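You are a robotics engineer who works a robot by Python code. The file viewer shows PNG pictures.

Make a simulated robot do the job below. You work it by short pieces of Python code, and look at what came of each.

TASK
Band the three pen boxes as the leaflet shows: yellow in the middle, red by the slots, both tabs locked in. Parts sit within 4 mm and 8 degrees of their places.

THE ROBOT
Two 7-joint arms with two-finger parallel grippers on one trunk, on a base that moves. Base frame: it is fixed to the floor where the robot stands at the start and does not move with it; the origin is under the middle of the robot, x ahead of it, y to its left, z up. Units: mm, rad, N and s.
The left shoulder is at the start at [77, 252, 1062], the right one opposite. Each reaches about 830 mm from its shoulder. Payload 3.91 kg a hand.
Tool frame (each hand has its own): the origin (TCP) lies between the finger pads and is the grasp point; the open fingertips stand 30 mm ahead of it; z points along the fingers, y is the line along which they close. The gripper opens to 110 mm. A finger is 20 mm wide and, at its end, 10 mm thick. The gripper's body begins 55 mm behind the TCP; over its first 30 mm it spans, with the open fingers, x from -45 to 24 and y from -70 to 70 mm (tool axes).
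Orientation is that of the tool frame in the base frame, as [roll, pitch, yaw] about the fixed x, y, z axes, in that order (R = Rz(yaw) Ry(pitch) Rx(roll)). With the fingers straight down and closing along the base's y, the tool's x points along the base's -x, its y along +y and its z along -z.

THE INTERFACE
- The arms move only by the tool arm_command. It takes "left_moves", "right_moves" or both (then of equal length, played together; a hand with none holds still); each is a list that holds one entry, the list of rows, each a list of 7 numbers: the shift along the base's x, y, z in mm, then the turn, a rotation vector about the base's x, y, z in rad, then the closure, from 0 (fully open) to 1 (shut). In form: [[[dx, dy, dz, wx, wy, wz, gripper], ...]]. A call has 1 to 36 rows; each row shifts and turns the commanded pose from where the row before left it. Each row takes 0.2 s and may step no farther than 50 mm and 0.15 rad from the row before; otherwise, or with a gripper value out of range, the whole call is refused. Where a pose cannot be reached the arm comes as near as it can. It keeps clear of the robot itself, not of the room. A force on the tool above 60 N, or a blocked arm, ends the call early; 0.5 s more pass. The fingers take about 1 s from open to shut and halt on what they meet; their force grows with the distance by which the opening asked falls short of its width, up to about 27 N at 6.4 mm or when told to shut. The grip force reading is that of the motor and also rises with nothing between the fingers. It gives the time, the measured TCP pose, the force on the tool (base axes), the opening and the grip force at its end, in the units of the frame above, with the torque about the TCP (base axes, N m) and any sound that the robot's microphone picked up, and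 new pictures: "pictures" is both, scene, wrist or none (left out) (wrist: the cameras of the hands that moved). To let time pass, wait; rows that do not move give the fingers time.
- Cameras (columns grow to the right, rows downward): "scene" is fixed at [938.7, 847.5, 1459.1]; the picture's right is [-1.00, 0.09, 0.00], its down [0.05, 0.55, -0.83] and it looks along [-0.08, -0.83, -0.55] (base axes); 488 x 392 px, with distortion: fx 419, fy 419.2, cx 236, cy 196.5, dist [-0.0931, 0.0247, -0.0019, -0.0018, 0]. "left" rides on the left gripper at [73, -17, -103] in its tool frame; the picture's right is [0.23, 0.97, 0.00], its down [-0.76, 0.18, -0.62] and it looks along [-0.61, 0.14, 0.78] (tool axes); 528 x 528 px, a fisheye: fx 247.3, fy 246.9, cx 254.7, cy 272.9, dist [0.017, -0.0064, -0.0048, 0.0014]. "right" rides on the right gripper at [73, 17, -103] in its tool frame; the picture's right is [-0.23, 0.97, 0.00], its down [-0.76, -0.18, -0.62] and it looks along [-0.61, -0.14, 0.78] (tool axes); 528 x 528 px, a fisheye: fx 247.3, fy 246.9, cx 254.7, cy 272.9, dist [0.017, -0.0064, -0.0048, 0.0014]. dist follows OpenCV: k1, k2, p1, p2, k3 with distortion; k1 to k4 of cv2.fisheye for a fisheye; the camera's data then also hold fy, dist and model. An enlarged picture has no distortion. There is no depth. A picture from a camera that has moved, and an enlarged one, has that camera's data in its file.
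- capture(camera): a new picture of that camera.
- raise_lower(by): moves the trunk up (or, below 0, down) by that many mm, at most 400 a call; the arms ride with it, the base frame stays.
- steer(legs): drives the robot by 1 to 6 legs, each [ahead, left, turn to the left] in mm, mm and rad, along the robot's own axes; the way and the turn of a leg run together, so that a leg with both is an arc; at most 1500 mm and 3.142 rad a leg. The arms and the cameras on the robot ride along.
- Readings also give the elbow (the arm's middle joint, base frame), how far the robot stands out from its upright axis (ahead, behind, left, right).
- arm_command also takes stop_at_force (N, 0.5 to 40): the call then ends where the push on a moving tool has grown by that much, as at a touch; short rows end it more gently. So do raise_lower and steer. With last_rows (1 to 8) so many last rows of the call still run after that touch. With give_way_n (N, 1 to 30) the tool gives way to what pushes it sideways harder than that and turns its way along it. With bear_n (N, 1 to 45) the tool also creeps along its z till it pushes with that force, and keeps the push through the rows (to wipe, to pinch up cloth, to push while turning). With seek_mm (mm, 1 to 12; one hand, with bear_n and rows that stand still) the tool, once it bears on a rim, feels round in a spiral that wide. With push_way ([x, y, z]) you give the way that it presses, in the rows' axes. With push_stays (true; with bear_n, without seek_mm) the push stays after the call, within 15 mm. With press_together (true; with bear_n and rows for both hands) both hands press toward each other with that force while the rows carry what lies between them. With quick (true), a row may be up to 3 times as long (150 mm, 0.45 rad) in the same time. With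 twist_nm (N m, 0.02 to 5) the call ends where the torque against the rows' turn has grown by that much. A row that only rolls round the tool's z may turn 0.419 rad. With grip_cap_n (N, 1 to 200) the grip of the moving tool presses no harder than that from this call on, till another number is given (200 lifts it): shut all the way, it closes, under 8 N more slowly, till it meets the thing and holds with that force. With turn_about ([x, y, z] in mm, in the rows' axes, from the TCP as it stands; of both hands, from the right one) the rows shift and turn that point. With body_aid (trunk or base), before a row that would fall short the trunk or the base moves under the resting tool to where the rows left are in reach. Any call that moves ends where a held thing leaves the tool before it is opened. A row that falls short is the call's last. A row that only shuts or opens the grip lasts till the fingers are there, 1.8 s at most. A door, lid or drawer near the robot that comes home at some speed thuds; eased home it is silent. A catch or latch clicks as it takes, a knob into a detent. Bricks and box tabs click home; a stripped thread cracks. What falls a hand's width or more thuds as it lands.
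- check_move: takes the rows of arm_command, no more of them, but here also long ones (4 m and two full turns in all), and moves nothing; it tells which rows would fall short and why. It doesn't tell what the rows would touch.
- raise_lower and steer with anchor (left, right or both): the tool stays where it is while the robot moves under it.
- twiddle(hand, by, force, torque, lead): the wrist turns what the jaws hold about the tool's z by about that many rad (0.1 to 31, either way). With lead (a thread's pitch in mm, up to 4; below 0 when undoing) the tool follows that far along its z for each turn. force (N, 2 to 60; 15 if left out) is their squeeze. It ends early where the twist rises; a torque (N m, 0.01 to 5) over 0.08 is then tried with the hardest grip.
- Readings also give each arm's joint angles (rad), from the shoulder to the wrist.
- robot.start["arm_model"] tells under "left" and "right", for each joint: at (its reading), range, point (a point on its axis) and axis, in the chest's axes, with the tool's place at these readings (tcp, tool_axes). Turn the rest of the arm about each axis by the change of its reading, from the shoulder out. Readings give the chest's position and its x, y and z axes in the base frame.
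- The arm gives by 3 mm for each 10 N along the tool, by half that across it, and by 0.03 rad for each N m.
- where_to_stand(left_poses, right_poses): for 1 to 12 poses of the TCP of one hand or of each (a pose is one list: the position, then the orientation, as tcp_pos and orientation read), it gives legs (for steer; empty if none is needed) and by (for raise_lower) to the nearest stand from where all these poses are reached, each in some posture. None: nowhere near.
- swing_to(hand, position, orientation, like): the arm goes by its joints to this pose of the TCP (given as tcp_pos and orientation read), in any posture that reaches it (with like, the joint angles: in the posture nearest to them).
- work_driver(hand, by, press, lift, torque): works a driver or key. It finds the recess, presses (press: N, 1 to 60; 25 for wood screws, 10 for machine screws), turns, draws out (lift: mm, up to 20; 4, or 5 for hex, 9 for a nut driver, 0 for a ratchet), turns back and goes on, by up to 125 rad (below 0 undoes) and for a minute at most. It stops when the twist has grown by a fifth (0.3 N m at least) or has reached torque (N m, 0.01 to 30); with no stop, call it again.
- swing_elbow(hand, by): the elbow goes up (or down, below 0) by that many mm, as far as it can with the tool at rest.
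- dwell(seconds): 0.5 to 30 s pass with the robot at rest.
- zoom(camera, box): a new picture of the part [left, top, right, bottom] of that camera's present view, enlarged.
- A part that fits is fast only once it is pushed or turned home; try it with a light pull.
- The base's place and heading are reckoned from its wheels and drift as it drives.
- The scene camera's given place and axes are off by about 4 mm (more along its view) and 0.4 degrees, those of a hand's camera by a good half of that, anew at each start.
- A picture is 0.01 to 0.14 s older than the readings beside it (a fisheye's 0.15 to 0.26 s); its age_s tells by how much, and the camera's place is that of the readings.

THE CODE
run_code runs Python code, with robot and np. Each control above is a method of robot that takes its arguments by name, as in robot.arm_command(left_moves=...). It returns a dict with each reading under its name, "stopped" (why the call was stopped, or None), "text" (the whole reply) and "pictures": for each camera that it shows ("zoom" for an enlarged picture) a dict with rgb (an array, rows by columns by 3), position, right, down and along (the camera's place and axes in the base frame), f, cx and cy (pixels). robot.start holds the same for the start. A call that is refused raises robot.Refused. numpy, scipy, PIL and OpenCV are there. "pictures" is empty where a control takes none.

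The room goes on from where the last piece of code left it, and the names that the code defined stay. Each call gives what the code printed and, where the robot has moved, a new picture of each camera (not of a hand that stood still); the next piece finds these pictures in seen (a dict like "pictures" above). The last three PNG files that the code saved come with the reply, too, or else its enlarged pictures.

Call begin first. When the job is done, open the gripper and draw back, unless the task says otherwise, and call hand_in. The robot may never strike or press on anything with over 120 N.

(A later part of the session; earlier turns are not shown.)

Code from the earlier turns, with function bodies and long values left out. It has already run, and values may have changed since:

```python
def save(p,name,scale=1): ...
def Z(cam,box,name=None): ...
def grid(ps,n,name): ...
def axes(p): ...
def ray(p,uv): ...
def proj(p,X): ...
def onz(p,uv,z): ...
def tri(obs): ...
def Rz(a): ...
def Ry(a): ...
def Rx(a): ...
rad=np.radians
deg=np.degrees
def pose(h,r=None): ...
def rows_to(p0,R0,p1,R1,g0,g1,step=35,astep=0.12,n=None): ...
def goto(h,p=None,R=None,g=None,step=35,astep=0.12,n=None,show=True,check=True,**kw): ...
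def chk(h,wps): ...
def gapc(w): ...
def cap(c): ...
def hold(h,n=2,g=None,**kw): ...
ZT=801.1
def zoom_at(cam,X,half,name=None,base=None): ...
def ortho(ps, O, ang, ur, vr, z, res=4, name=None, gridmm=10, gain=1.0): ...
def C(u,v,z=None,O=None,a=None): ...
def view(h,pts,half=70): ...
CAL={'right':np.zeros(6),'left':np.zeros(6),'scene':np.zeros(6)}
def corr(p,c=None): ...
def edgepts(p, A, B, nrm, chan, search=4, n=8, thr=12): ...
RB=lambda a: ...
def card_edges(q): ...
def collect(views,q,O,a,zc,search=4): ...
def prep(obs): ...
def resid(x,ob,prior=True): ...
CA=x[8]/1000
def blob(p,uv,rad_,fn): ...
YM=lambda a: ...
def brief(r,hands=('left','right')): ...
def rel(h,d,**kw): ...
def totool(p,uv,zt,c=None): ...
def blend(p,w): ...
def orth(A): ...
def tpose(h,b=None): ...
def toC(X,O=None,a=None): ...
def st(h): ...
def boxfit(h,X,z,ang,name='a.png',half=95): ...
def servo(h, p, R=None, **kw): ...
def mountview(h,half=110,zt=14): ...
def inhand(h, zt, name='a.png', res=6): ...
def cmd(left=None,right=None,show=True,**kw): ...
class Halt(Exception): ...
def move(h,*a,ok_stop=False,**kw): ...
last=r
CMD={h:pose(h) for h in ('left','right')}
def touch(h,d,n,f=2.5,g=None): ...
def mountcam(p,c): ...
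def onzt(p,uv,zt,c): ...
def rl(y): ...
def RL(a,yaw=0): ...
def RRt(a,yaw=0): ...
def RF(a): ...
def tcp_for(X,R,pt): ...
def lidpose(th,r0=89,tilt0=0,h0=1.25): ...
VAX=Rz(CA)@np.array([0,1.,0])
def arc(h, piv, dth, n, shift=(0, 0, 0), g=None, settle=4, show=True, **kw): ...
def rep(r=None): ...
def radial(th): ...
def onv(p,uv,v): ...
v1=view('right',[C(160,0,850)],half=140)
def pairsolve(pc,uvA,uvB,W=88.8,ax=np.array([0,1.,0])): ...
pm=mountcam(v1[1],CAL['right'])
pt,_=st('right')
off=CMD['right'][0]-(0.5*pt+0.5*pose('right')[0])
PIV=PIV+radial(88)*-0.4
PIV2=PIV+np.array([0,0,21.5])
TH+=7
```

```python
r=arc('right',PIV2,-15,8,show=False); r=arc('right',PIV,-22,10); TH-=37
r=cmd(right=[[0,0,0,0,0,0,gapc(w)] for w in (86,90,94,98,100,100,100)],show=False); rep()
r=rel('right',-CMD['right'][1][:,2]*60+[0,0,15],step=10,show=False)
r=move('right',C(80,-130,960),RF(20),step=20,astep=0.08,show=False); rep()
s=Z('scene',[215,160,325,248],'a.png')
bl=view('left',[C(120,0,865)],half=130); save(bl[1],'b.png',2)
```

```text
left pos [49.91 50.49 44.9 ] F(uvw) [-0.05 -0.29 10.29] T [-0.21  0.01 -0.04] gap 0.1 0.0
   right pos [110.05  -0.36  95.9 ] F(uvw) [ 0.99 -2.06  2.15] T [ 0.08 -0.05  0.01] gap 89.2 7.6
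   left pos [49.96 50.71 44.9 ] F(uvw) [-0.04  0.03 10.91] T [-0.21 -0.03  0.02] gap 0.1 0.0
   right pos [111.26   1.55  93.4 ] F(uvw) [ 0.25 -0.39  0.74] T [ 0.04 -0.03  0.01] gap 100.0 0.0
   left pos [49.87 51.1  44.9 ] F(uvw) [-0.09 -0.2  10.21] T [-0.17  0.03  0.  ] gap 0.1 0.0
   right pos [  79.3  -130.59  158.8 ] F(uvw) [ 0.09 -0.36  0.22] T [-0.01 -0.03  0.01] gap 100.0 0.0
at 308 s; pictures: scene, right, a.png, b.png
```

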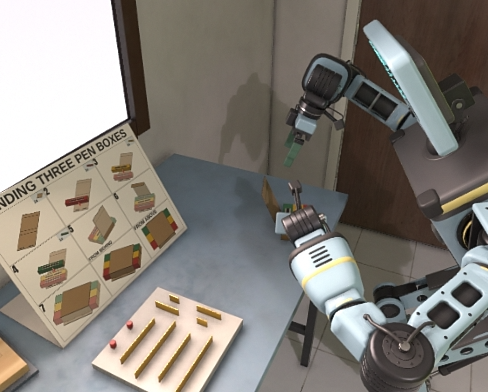

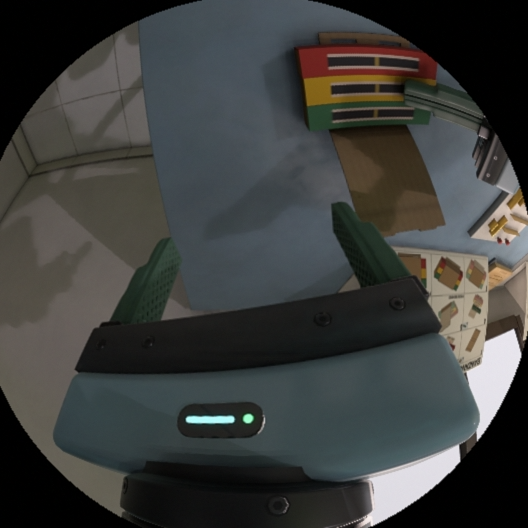

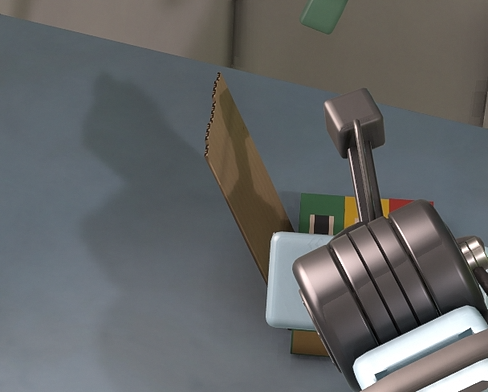

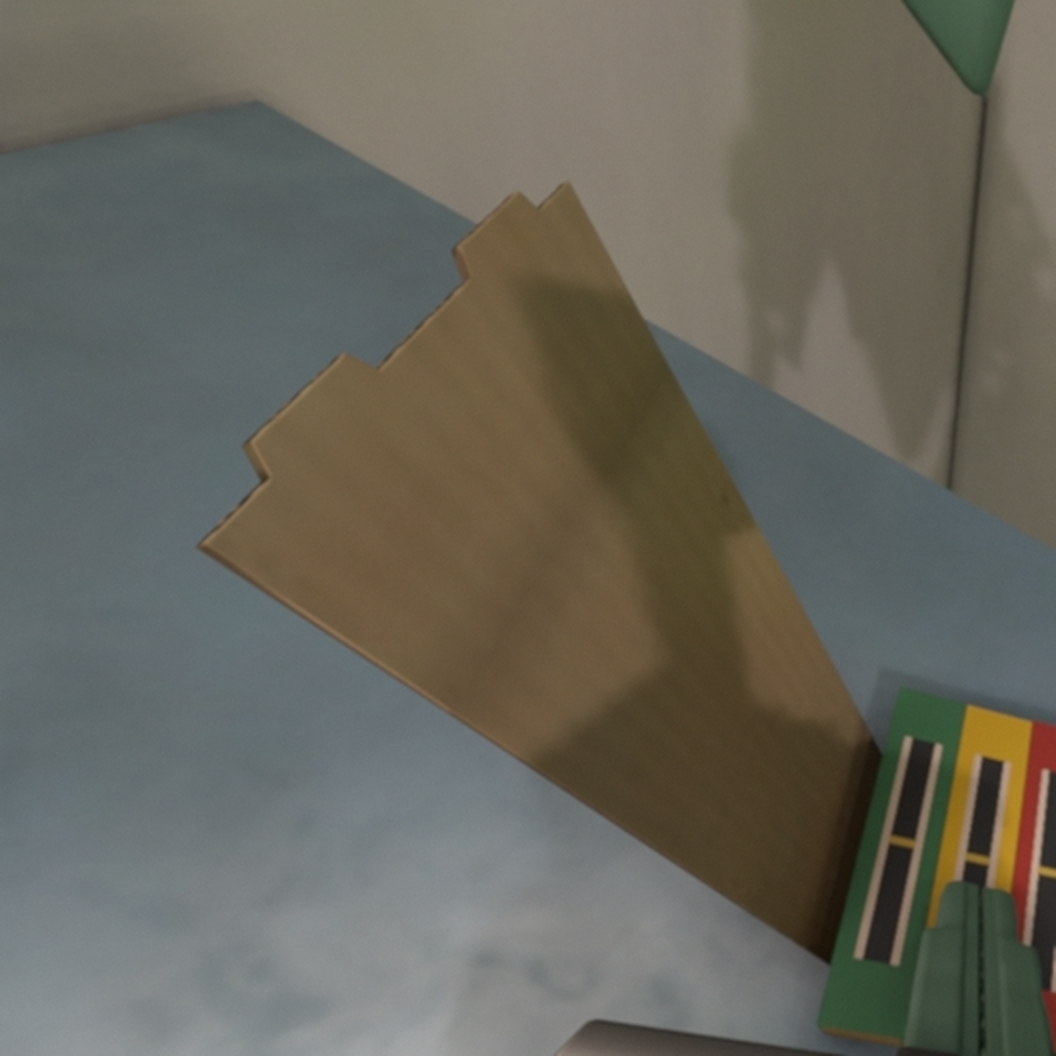

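```python
pl=corr(bl[1])
for n,uv,v in [('end R',(569,184),-44.4),('end L',(205,545),44.4),('cr3 R',(683,398),-44.4),('cr3 L',(440,705),44.4)]:
    X=onv(pl,np.array(uv)/2,v); print(n,X,'r',np.hypot(X[0]-91.5,X[2]-1.25),'ang',deg(np.arctan2(X[2]-1.25,X[0]-91.5)))
def RS(al,beta=0):
    # right hand from the right side, tool x along the flap's direction al (0 ahead, 90 up, 180 toward the robot)
    xd=np.array([np.cos(rad(al)),0,np.sin(rad(al))]); z=np.array([0,1.,0])
    z2=z*np.cos(rad(beta))-xd*np.sin(rad(beta)); x2=xd*np.cos(rad(beta))+z*np.sin(rad(beta))
    return Rz(CA)@np.c_[x2,np.cross(z2,x2),z2]
def sidepose(c3,al,s=17,v=-32):
    return C(c3[0]+s*np.cos(rad(al)),v,ZT+c3[1]+s*np.sin(rad(al))),RS(al)
c3a=(91.5+105*np.cos(rad(64)),1.25+105*np.sin(rad(64)))
wps=[(C(120,-170,960),RRt(0)),(C(140,-150,940),RRt(50)),sidepose(c3a,64,v=-110),sidepose(c3a,64)]+[sidepose((90,104),a) for a in (90,130,170,200,220)]
r=chk('right',wps)
print(last['right_joint angles'],last['right_elbow'])
```

```text
end R [142.46 -44.4  114.03] r 123.75275627363463 ang 65.68506320635896
end L [143.63  44.4  113.45] r 123.7169674097555 ang 65.07965107248394
cr3 R [133.63 -44.4   92.85] r 100.8230761645844 ang 65.2991801187661
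cr3 L [136.45  44.4   96.37] r 105.20915190863263 ang 64.70863016138014
every row is in reach
[2.648, 0.616, -1.443, 1.95, -1.478, 1.705, -1.782] [498.9, -389.0, 1064.8]
at 308 s; pictures: scene
```

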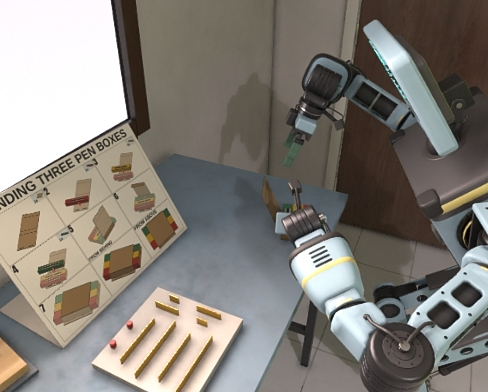

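```python
AL=64.8; c3a=(91.5+105*np.cos(rad(AL)),1.25+105*np.sin(rad(AL)))
r=move('right',C(120,-170,965),RRt(0),g=gapc(34),step=25,astep=0.1,show=False)
r=move('right',C(140,-150,945),RRt(50),step=20,astep=0.1,show=False)
r=move('right',*sidepose(c3a,AL,v=-90),step=15,astep=0.1); st('right'); rep(); print(last['right_elbow'],last['right_joint angles'])
br=view('right',[C(140,-20,905)],half=110); save(br[1],'a.png',2)
```

```text
t 317.8 stopped: None
  right [ 769.5 -111.9  912.9] [-1.569, -1.122, -0.218] err [1.16 1.01 0.16] [0.16 0.49 0.38] F [ 0.57 -0.08  0.32] T [0.01 0.01 0.02] gap 33.6 gf 0.1
   right card frame: cam [143.72 -85.76 113.91] read [144.35 -88.76 111.8 ] cmd [143.45 -90.   111.64] angerr [0.21 0.51 0.37]
   left pos [49.9 51.  44.9] F(uvw) [ 0.19  0.03 10.47] T [-0.19 -0.03  0.03] gap 0.1 0.1
   right pos [144.35 -88.76 111.8 ] F(uvw) [0.57 0.05 0.32] T [0.01 0.01 0.02] gap 33.6 0.1
[460.7, -437.5, 858.7] [1.84, 0.806, -1.098, 1.679, -0.454, 0.798, -0.848]
at 318 s; pictures: scene, right, a.png
```

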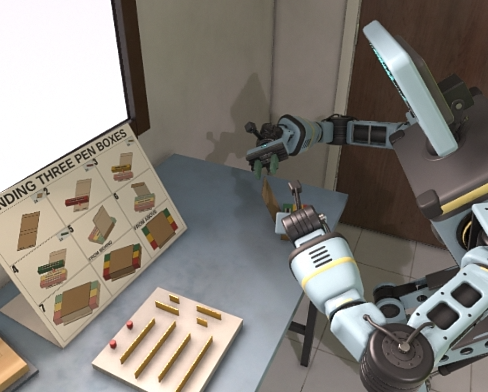

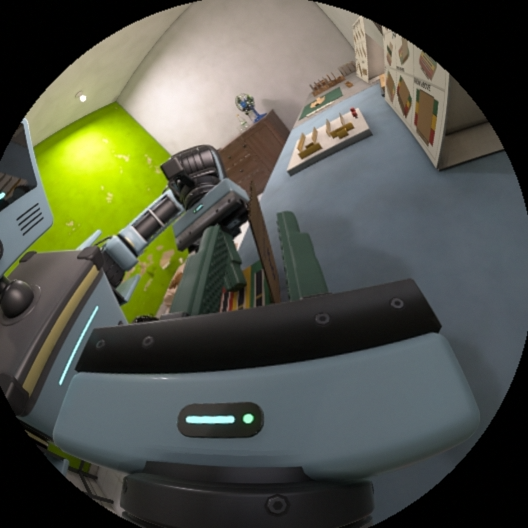

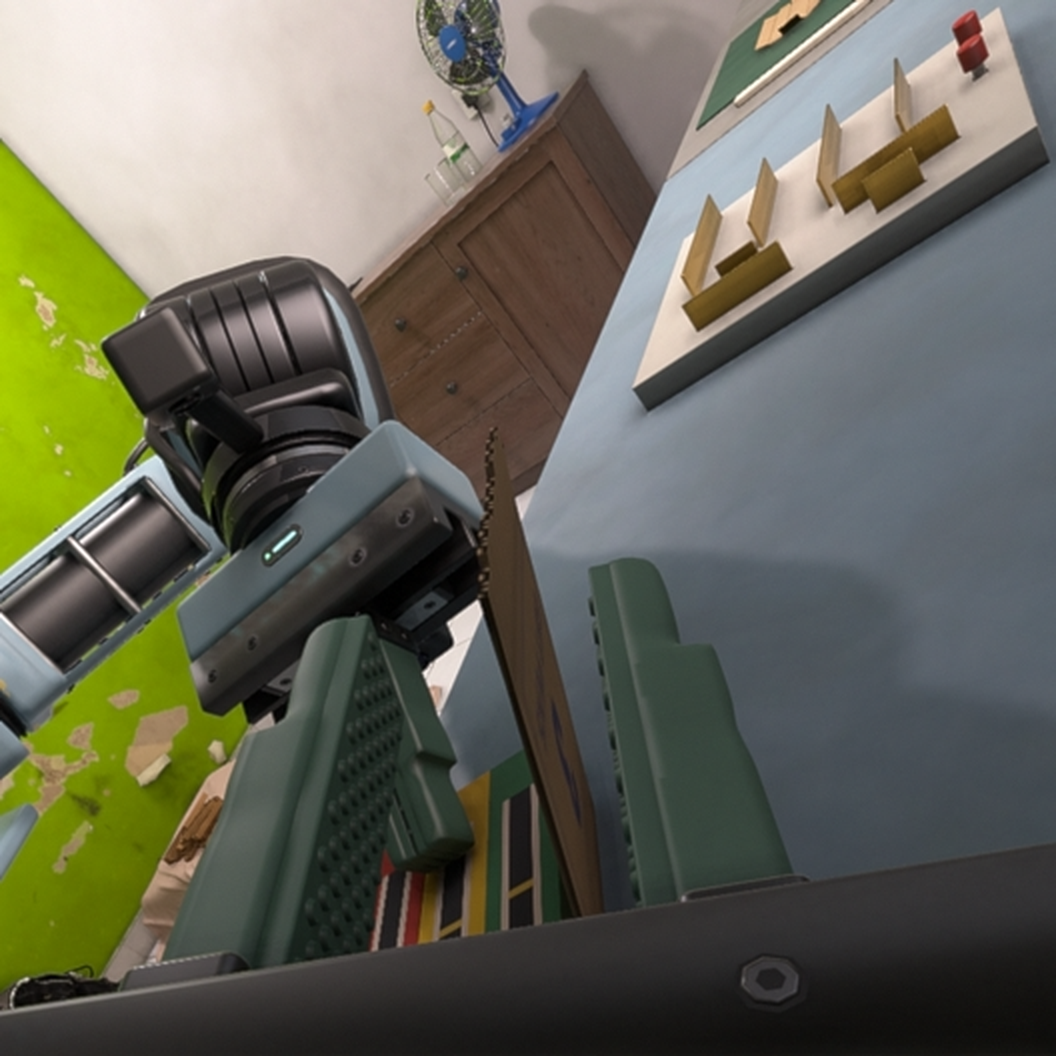

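```python
pm=mountcam(br[1],CAL['right'])
A_,B_=pairsolve(pm,np.array((484,598))/2,np.array((494,428))/2,ax=np.array([0,0,1.])); print(A_,B_)
for uv in ((484,598),(530,760),(575,905)): print(onzt(br[1],np.array(uv)/2,43,CAL['right']))
r=rel('right',VAX*52,step=8,show=False); st('right'); rep()
br=view('right',[C(140,-20,905)],half=90); save(br[1],'a.png',2)
bl=view('left',[C(135,0,905)],half=100); save(bl[1],'b.png',2)
s=Z('scene',[240,150,310,206],'c.png')
```

```text
[ 5.82 -0.37 37.78] [  5.42   0.95 126.56]
[ 3.28 -1.04 43.  ]
[-32.19  -0.4   43.  ]
[-73.34   1.15  43.  ]
   right card frame: cam [143.58 -35.06 114.7 ] read [143.72 -36.71 112.1 ] cmd [143.45 -38.   111.64] angerr [0.12 0.39 0.35]
   left pos [49.9 51.  44.9] F(uvw) [0.42 0.03 9.96] T [-0.19  0.01 -0.01] gap 0.1 0.0
   right pos [143.72 -36.71 112.1 ] F(uvw) [-0.35  0.13  0.23] T [-0.02 -0.   -0.01] gap 33.6 0.0
at 320 s; pictures: scene, right, a.png, b.png, c.png
```

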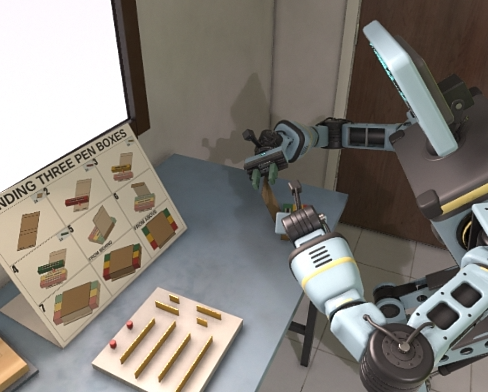

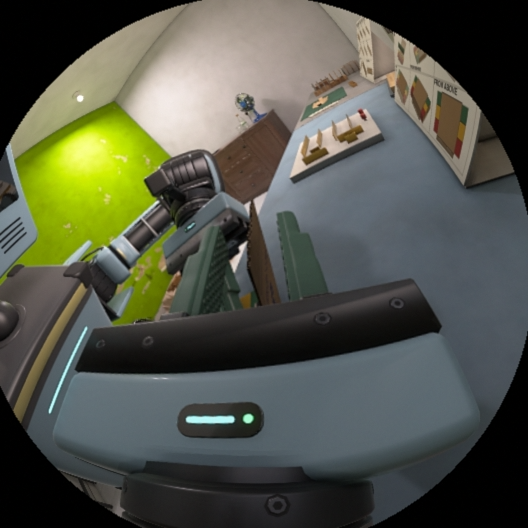

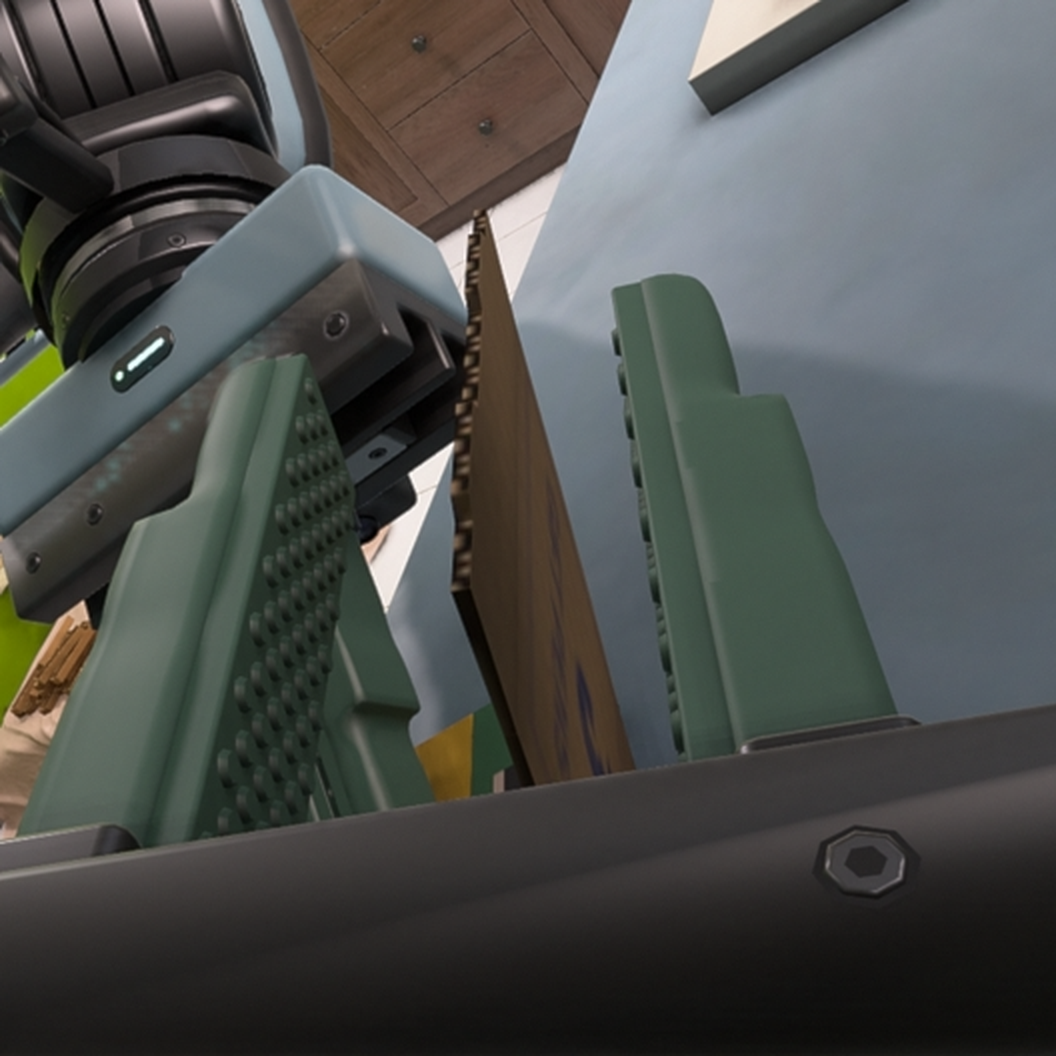

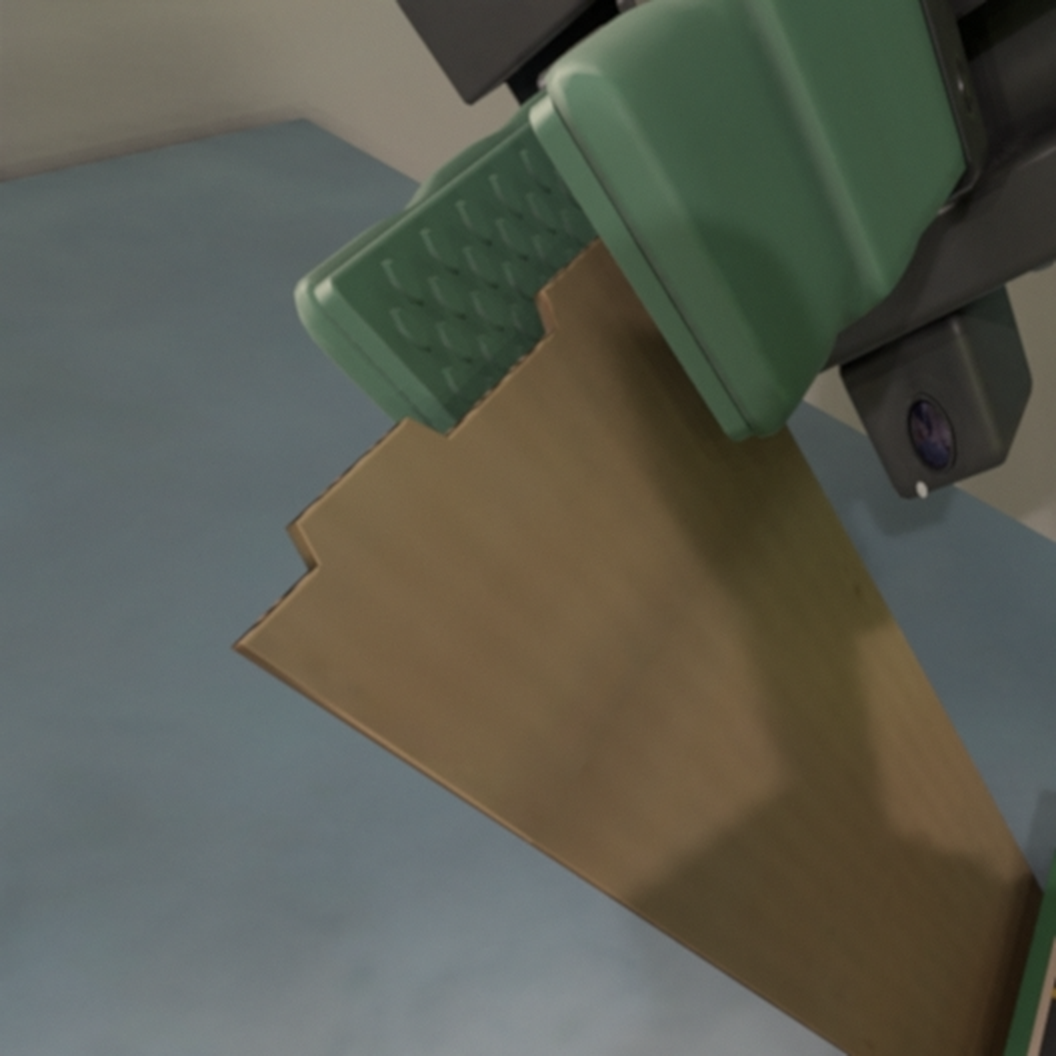

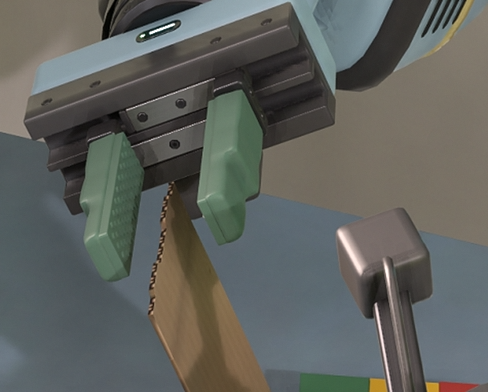

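```python
pl=corr(bl[1])
def sn(X,al=AL): 
    d=np.array([X[0]-91.5,X[2]-1.25]); return np.array([d@[np.cos(rad(al)),np.sin(rad(al))],d@[-np.sin(rad(al)),np.cos(rad(al))]])
for n,uv,v in [('end L',(241,645),44.4),('tab R in',(545,297),-13),('notch R',(552,335),-11),('in pad top',(530,112),-6),('in pad bot',(733,440),-6),('out pad top',(330,283),-6)]:
    X=onv(pl,np.array(uv)/2,v); print(n,X,sn(X))
pm=mountcam(br[1],CAL['right'])
A_,B_=pairsolve(pm,np.array((461,590))/2,np.array((481,212))/2,ax=np.array([0,0,1.])); print(A_,B_)
for uv in ((305,355),(612,288)): print(onzt(br[1],np.array(uv)/2,30,CAL['right']))
```

```text
end L [143.87  44.4  113.42] [123.79   0.38]
tab R in [143.24 -13.   115.82] [125.7    1.97]
notch R [143.21 -11.   113.84] [123.89   1.15]
in pad top [130.55  -6.   129.77] [132.91  19.38]
in pad bot [122.58  -6.   112.44] [113.84  19.22]
out pad top [162.27  -6.   114.18] [132.32 -15.95]
[ 4.11 -0.78 -9.9 ] [ 3.68  0.73 78.87]
[ 10.87 -17.93  30.  ]
[11.1  17.34 30.  ]
at 320 s; pictures: none, as the robot has not moved
```

```python
r=rel('right',VAX*-24,step=8,show=False); st('right')
r=cmd(right=[[0,0,0,0,0,0,gapc(w)] for w in (28,22,16,11,7,3,0,0,0,0)],grip_cap_n=200,show=False); rep()
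pt,Rt=st('right'); off=CMD['right'][0]-(0.5*pt+0.5*pose('right')[0])
PIV=C(91.5,0,ZT+1.25)+off
r=arc('right',PIV,15,8,shift=radial(75)*-1.0)
bl=view('left',[C(105,0,905)],half=110); save(bl[1],'b.png',2)
s=Z('scene',[245,150,315,206],'c.png')
```

```text
right card frame: cam [142.63 -57.7  113.33] read [142.45 -61.82 110.7 ] cmd [143.45 -62.   111.64] angerr [0.16 0.47 0.3 ]
   left pos [49.9 51.  44.9] F(uvw) [-0.07 -0.03 10.31] T [-0.2   0.02  0.01] gap 0.1 0.0
   right pos [142.45 -61.82 110.2 ] F(uvw) [-0.05 -0.14  0.07] T [-0.03 -0.04 -0.07] gap 1.0 27.4
   right card frame: cam [142.43 -58.5  113.78] read [142.45 -61.82 110.2 ] cmd [143.45 -62.   111.64] angerr [0.03 0.26 0.34]
   left pos [49.95 51.22 44.9 ] F(uvw) [-0.28 -0.44 10.33] T [-0.18 -0.    0.03] gap 0.1 0.1
   right pos [111.41 -60.14 120.1 ] F(uvw) [ 0.01  2.41 -0.64] T [ 0.02  0.01 -0.08] gap 1.0 26.7
at 327 s; pictures: scene, right, b.png, c.png
```

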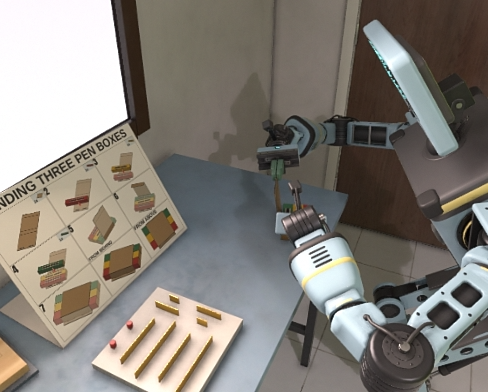

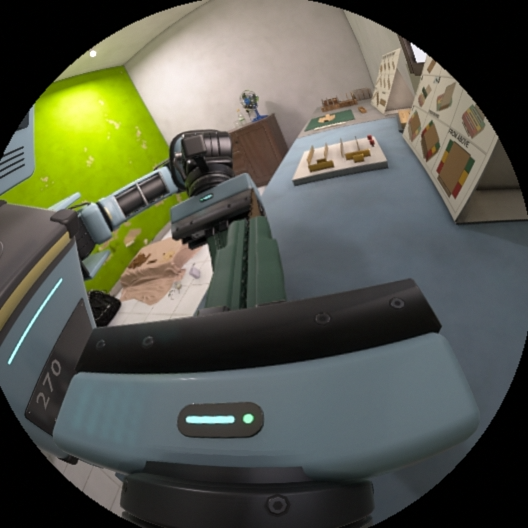

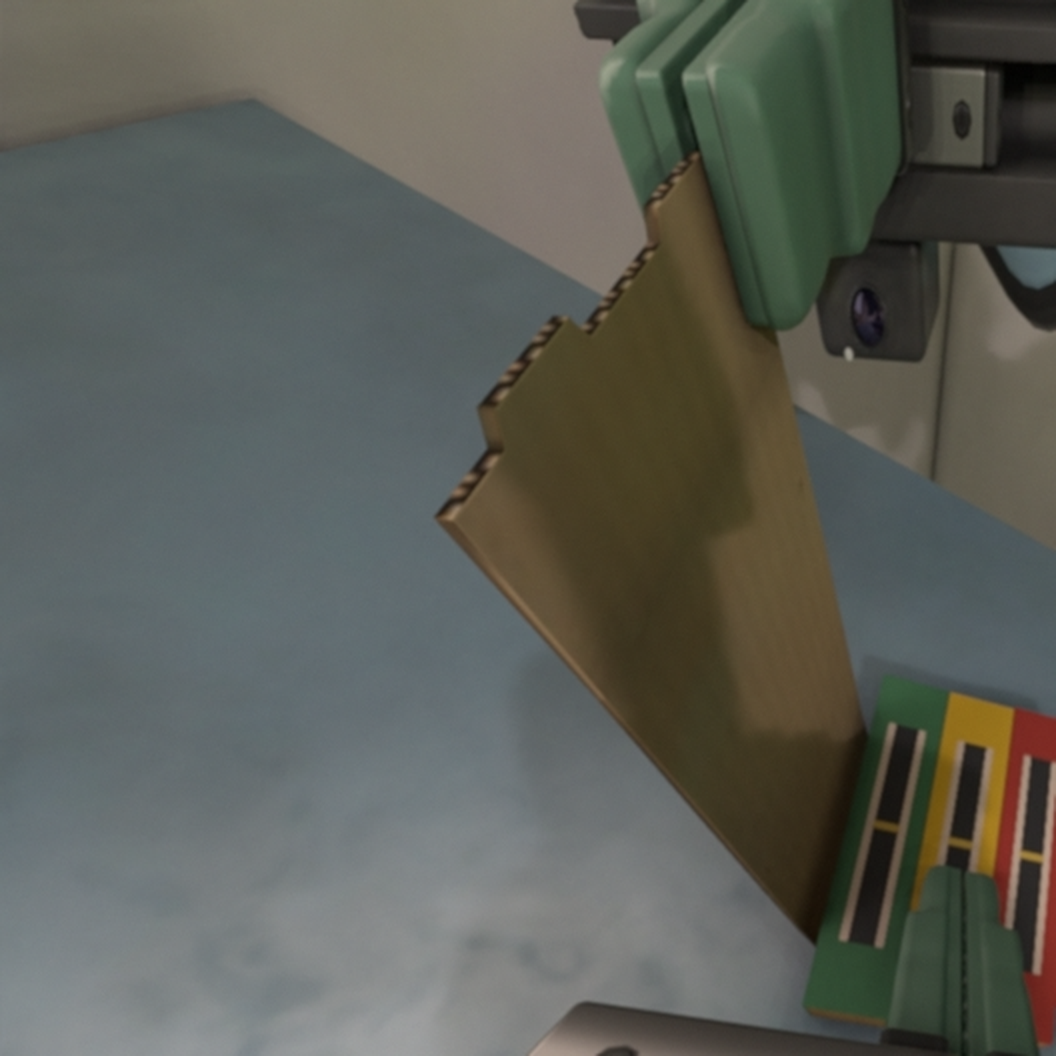

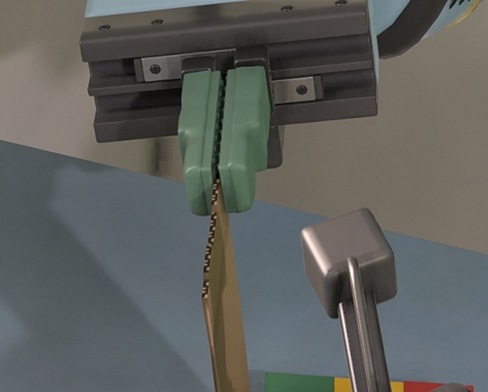

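```python
FB=0
def rollstep(d,target=2.0):
    global FB
    p,R=CMD['right']; piv=p+R@np.array([-17.5,0.3,0])
    f=np.array(last['right_mean force']); fr=f@radial(80); fv=f@VAX
    sh=radial(80)*np.clip((fr-target)*0.15,-1.0,1.0)+VAX*np.clip(fv*0.15,-0.7,0.7)
    r=arc('right',piv,d,max(2,int(abs(d)/2.5)),shift=sh,show=False); FB+=d
    f=np.array(r['right_mean force']); p,R=CMD['right']
    print(FB,'rad %.1f tan %.1f v %.1f'%(f@radial(80),f@radial(170),f@VAX),'T',Rz(CA).T@np.array(r['right_wrist_torque']),'gap',r['right_finger_gap'],'piv',toC(p+R@np.array([-17.5,0.3,0])),'left',Rz(CA).T@np.array(r['left_mean force']))
    if np.linalg.norm(f)>15: raise Halt('force')
for i in range(4): rollstep(15)
bl=view('left',[C(100,0,900)],half=120); save(bl[1],'b.png',2)
s=Z('scene',[245,150,315,206],'c.png')
```

```text
15 rad 2.5 tan 0.1 v 0.2 T [ 0.02  0.04 -0.07] gap 1.0 piv [109.92 -61.64 102.42] left [ 0.22 -0.24 10.4 ]
30 rad 5.1 tan 0.4 v 0.5 T [-0.01  0.02 -0.1 ] gap 1.0 piv [109.93 -61.61 102.49] left [-0.24 -0.07  9.9 ]
45 rad 1.9 tan 0.5 v 0.3 T [ 0.05  0.01 -0.11] gap 1.0 piv [110.01 -61.54 102.94] left [0.08 0.63 9.91]
60 rad 4.1 tan 0.0 v 0.6 T [ 0.14 -0.02  0.01] gap 1.0 piv [110.01 -61.5  102.93] left [ 0.04  0.07 10.2 ]
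at 335 s; pictures: scene, right, b.png, c.png
```

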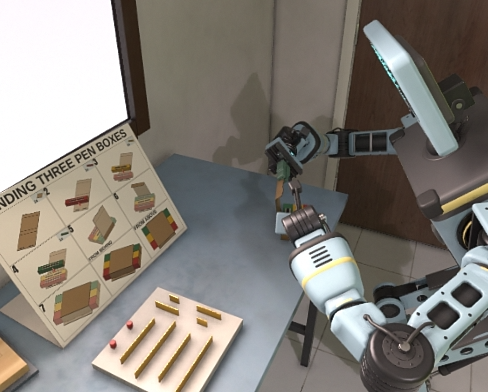

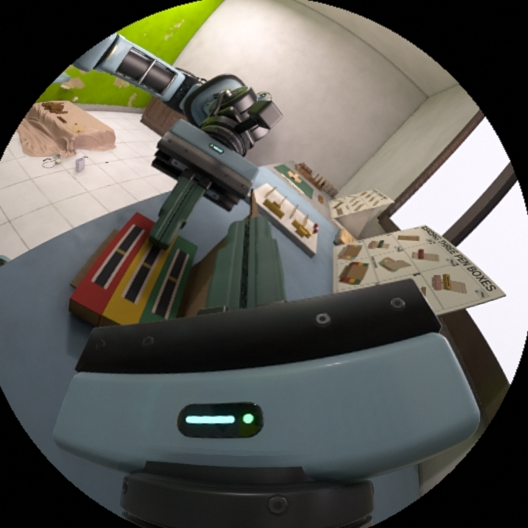

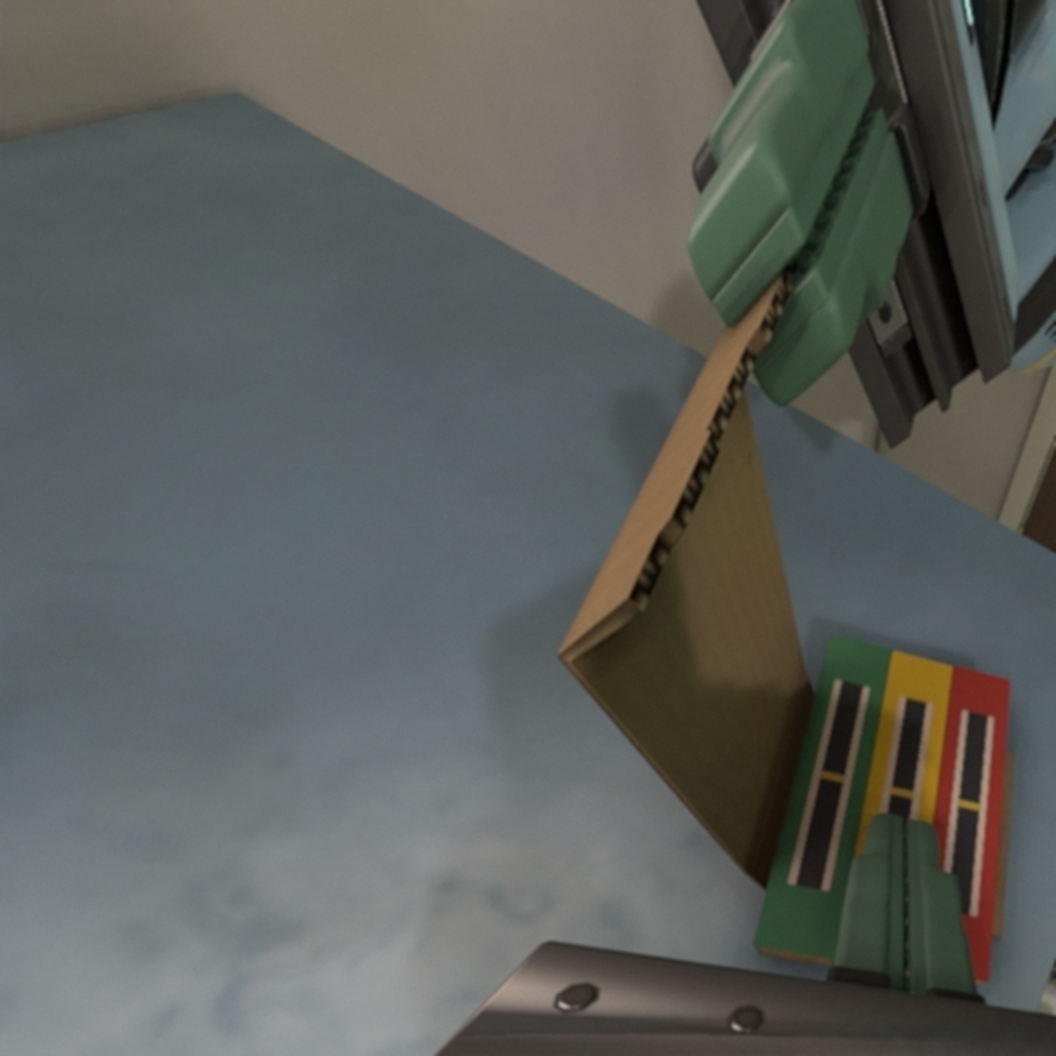

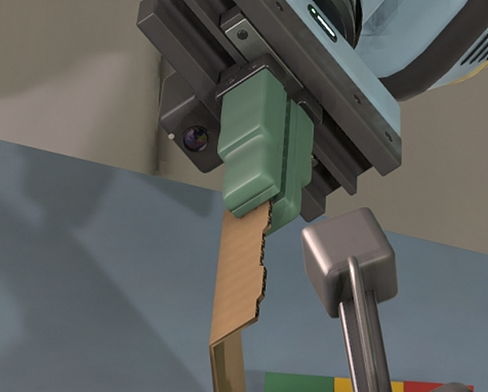

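```python
for d in (15,15,12,10): rollstep(d)
bl=view('left',[C(95,10,900)],half=110); save(bl[1],'b.png',2)
s=Z('scene',[250,160,310,208],'c.png')
br=view('right',[C(100,-20,890)],half=110); save(br[1],'a.png',2)
```

```text
75 rad 3.5 tan 0.3 v 0.2 T [ 0.04 -0.06 -0.18] gap 1.0 piv [110.06 -61.41 103.24] left [-0.23 -0.09 10.09]
90 rad 3.4 tan -0.2 v 1.7 T [ 0.12 -0.03 -0.03] gap 1.0 piv [110.1  -61.38 103.46] left [-0.08  0.01 10.15]
102 rad 0.7 tan 0.3 v -0.4 T [ 0.07 -0.02  0.03] gap 1.0 piv [110.14 -61.12 103.67] left [-0.04 -0.24 10.13]
112 rad 2.3 tan -0.2 v -0.2 T [-0.01 -0.   -0.01] gap 1.0 piv [110.1  -61.18 103.48] left [ 0.04 -0.04 10.  ]
at 343 s; pictures: scene, right, b.png, c.png, a.png
```

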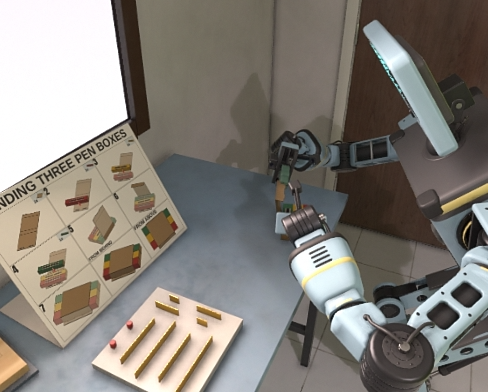

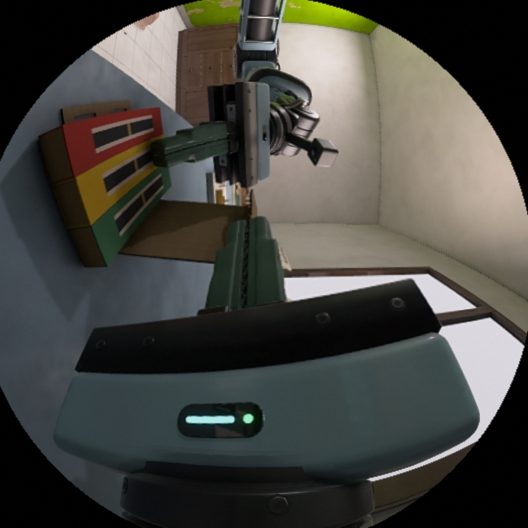

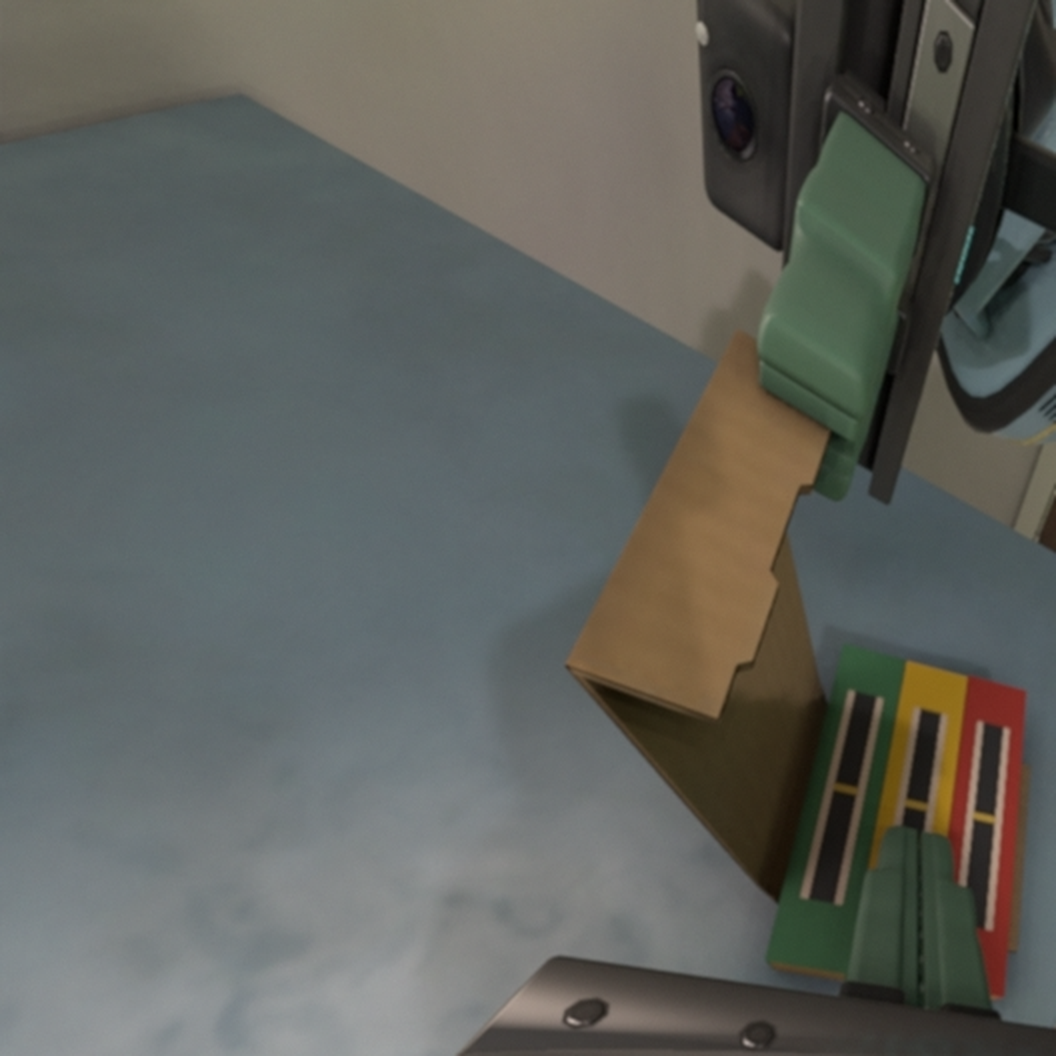

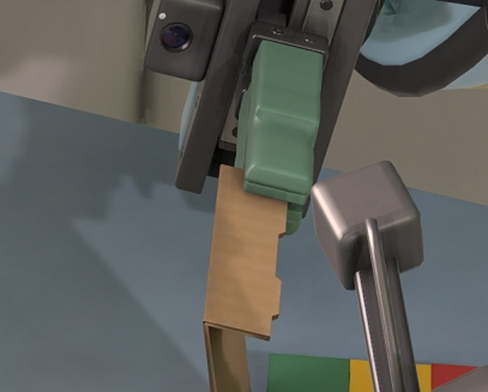

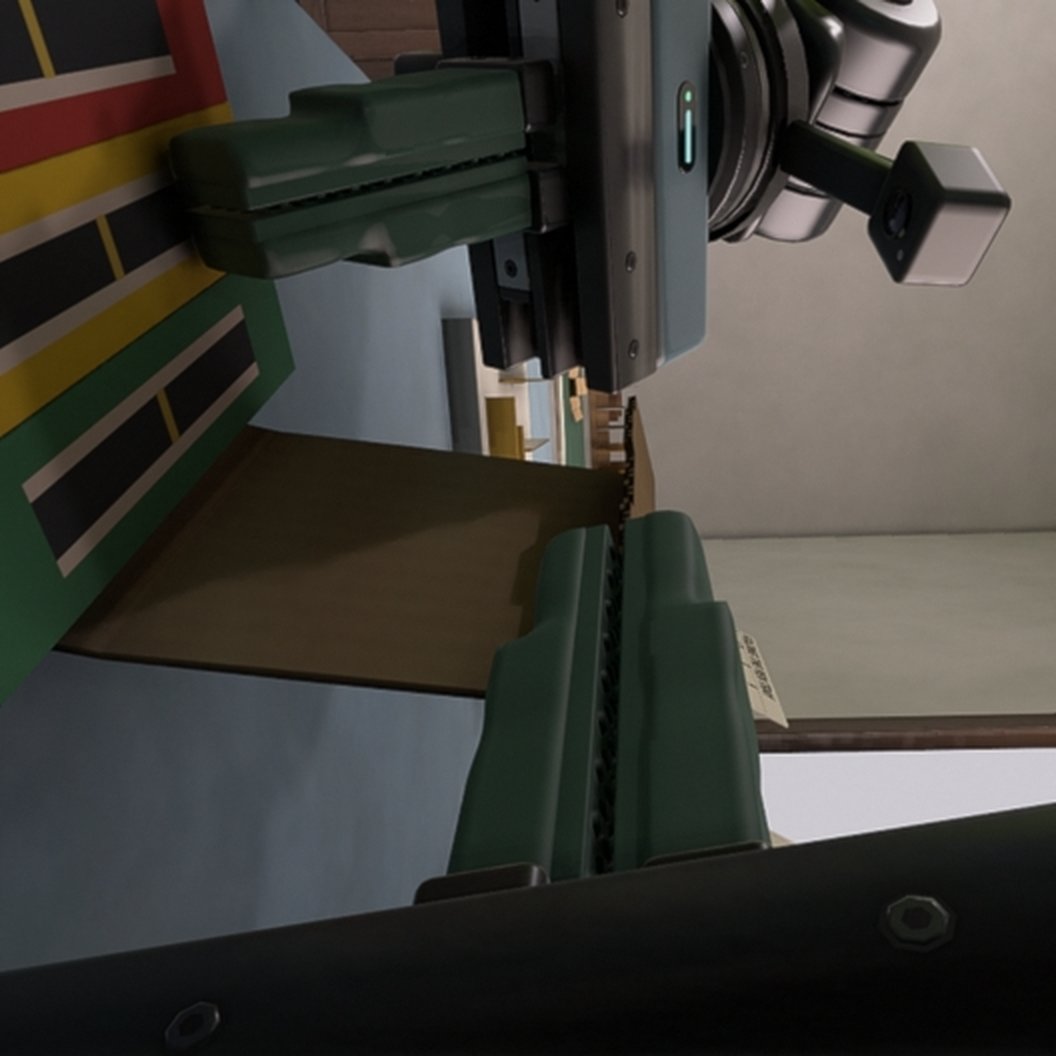

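```python
pl=corr(bl[1])
def ang2(a,b): return deg(np.arctan2(b[2]-a[2],b[0]-a[0]))%360
c3=onv(pl,np.array((567,665))/2,44.4); fe=onv(pl,np.array((718,714))/2,44.4); lm=onv(pl,np.array((745,871))/2,44.4)
print(c3,fe,lm,'flap',ang2(c3,fe),np.linalg.norm(fe-c3),'lid',ang2(lm,c3))
rollstep(-12,0.5); rollstep(-12,0.5)
# bring the lid back toward its rest angle, then let go
r=arc('right',PIV,-10,6)
r=cmd(right=[[0,0,0,0,0,0,gapc(w)] for w in (1,3,5,8,11,14,14,14,14)],show=False); rep()
bl=view('left',[C(110,10,895)],half=110); save(bl[1],'b.png',2)
br=view('right',[C(115,-20,890)],half=110); save(br[1],'a.png',2)
```

```text
[112.54  44.4  103.46] [ 92.47  44.4  100.73] [101.21  44.4   32.13] flap 187.72947851901654 20.256392516988843 lid 80.97541298546287
100 rad -0.9 tan 0.0 v 0.1 T [-0.    0.05 -0.05] gap 1.0 piv [110.15 -61.21 103.75] left [-0.07 -0.1  10.17]
88 rad -0.8 tan -0.1 v -0.2 T [0.01 0.01 0.01] gap 1.0 piv [110.11 -61.19 103.54] left [ 0.02  0.07 10.49]
   left pos [49.87 51.1  44.9 ] F(uvw) [-0.09  0.17 10.32] T [-0.17  0.    0.01] gap 0.1 0.1
   right pos [111.15 -60.82 105.8 ] F(uvw) [0.73 0.91 1.52] T [ 0.03 -0.04  0.04] gap 1.0 27.0
   left pos [49.87 51.1  44.9 ] F(uvw) [ 0.05  0.14 10.27] T [-0.18 -0.    0.  ] gap 0.1 0.0
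   right pos [111.03 -60.74 105.3 ] F(uvw) [0.34 0.16 0.78] T [-0.   -0.03  0.01] gap 14.5 0.2
at 351 s; pictures: scene, right, b.png, a.png
```

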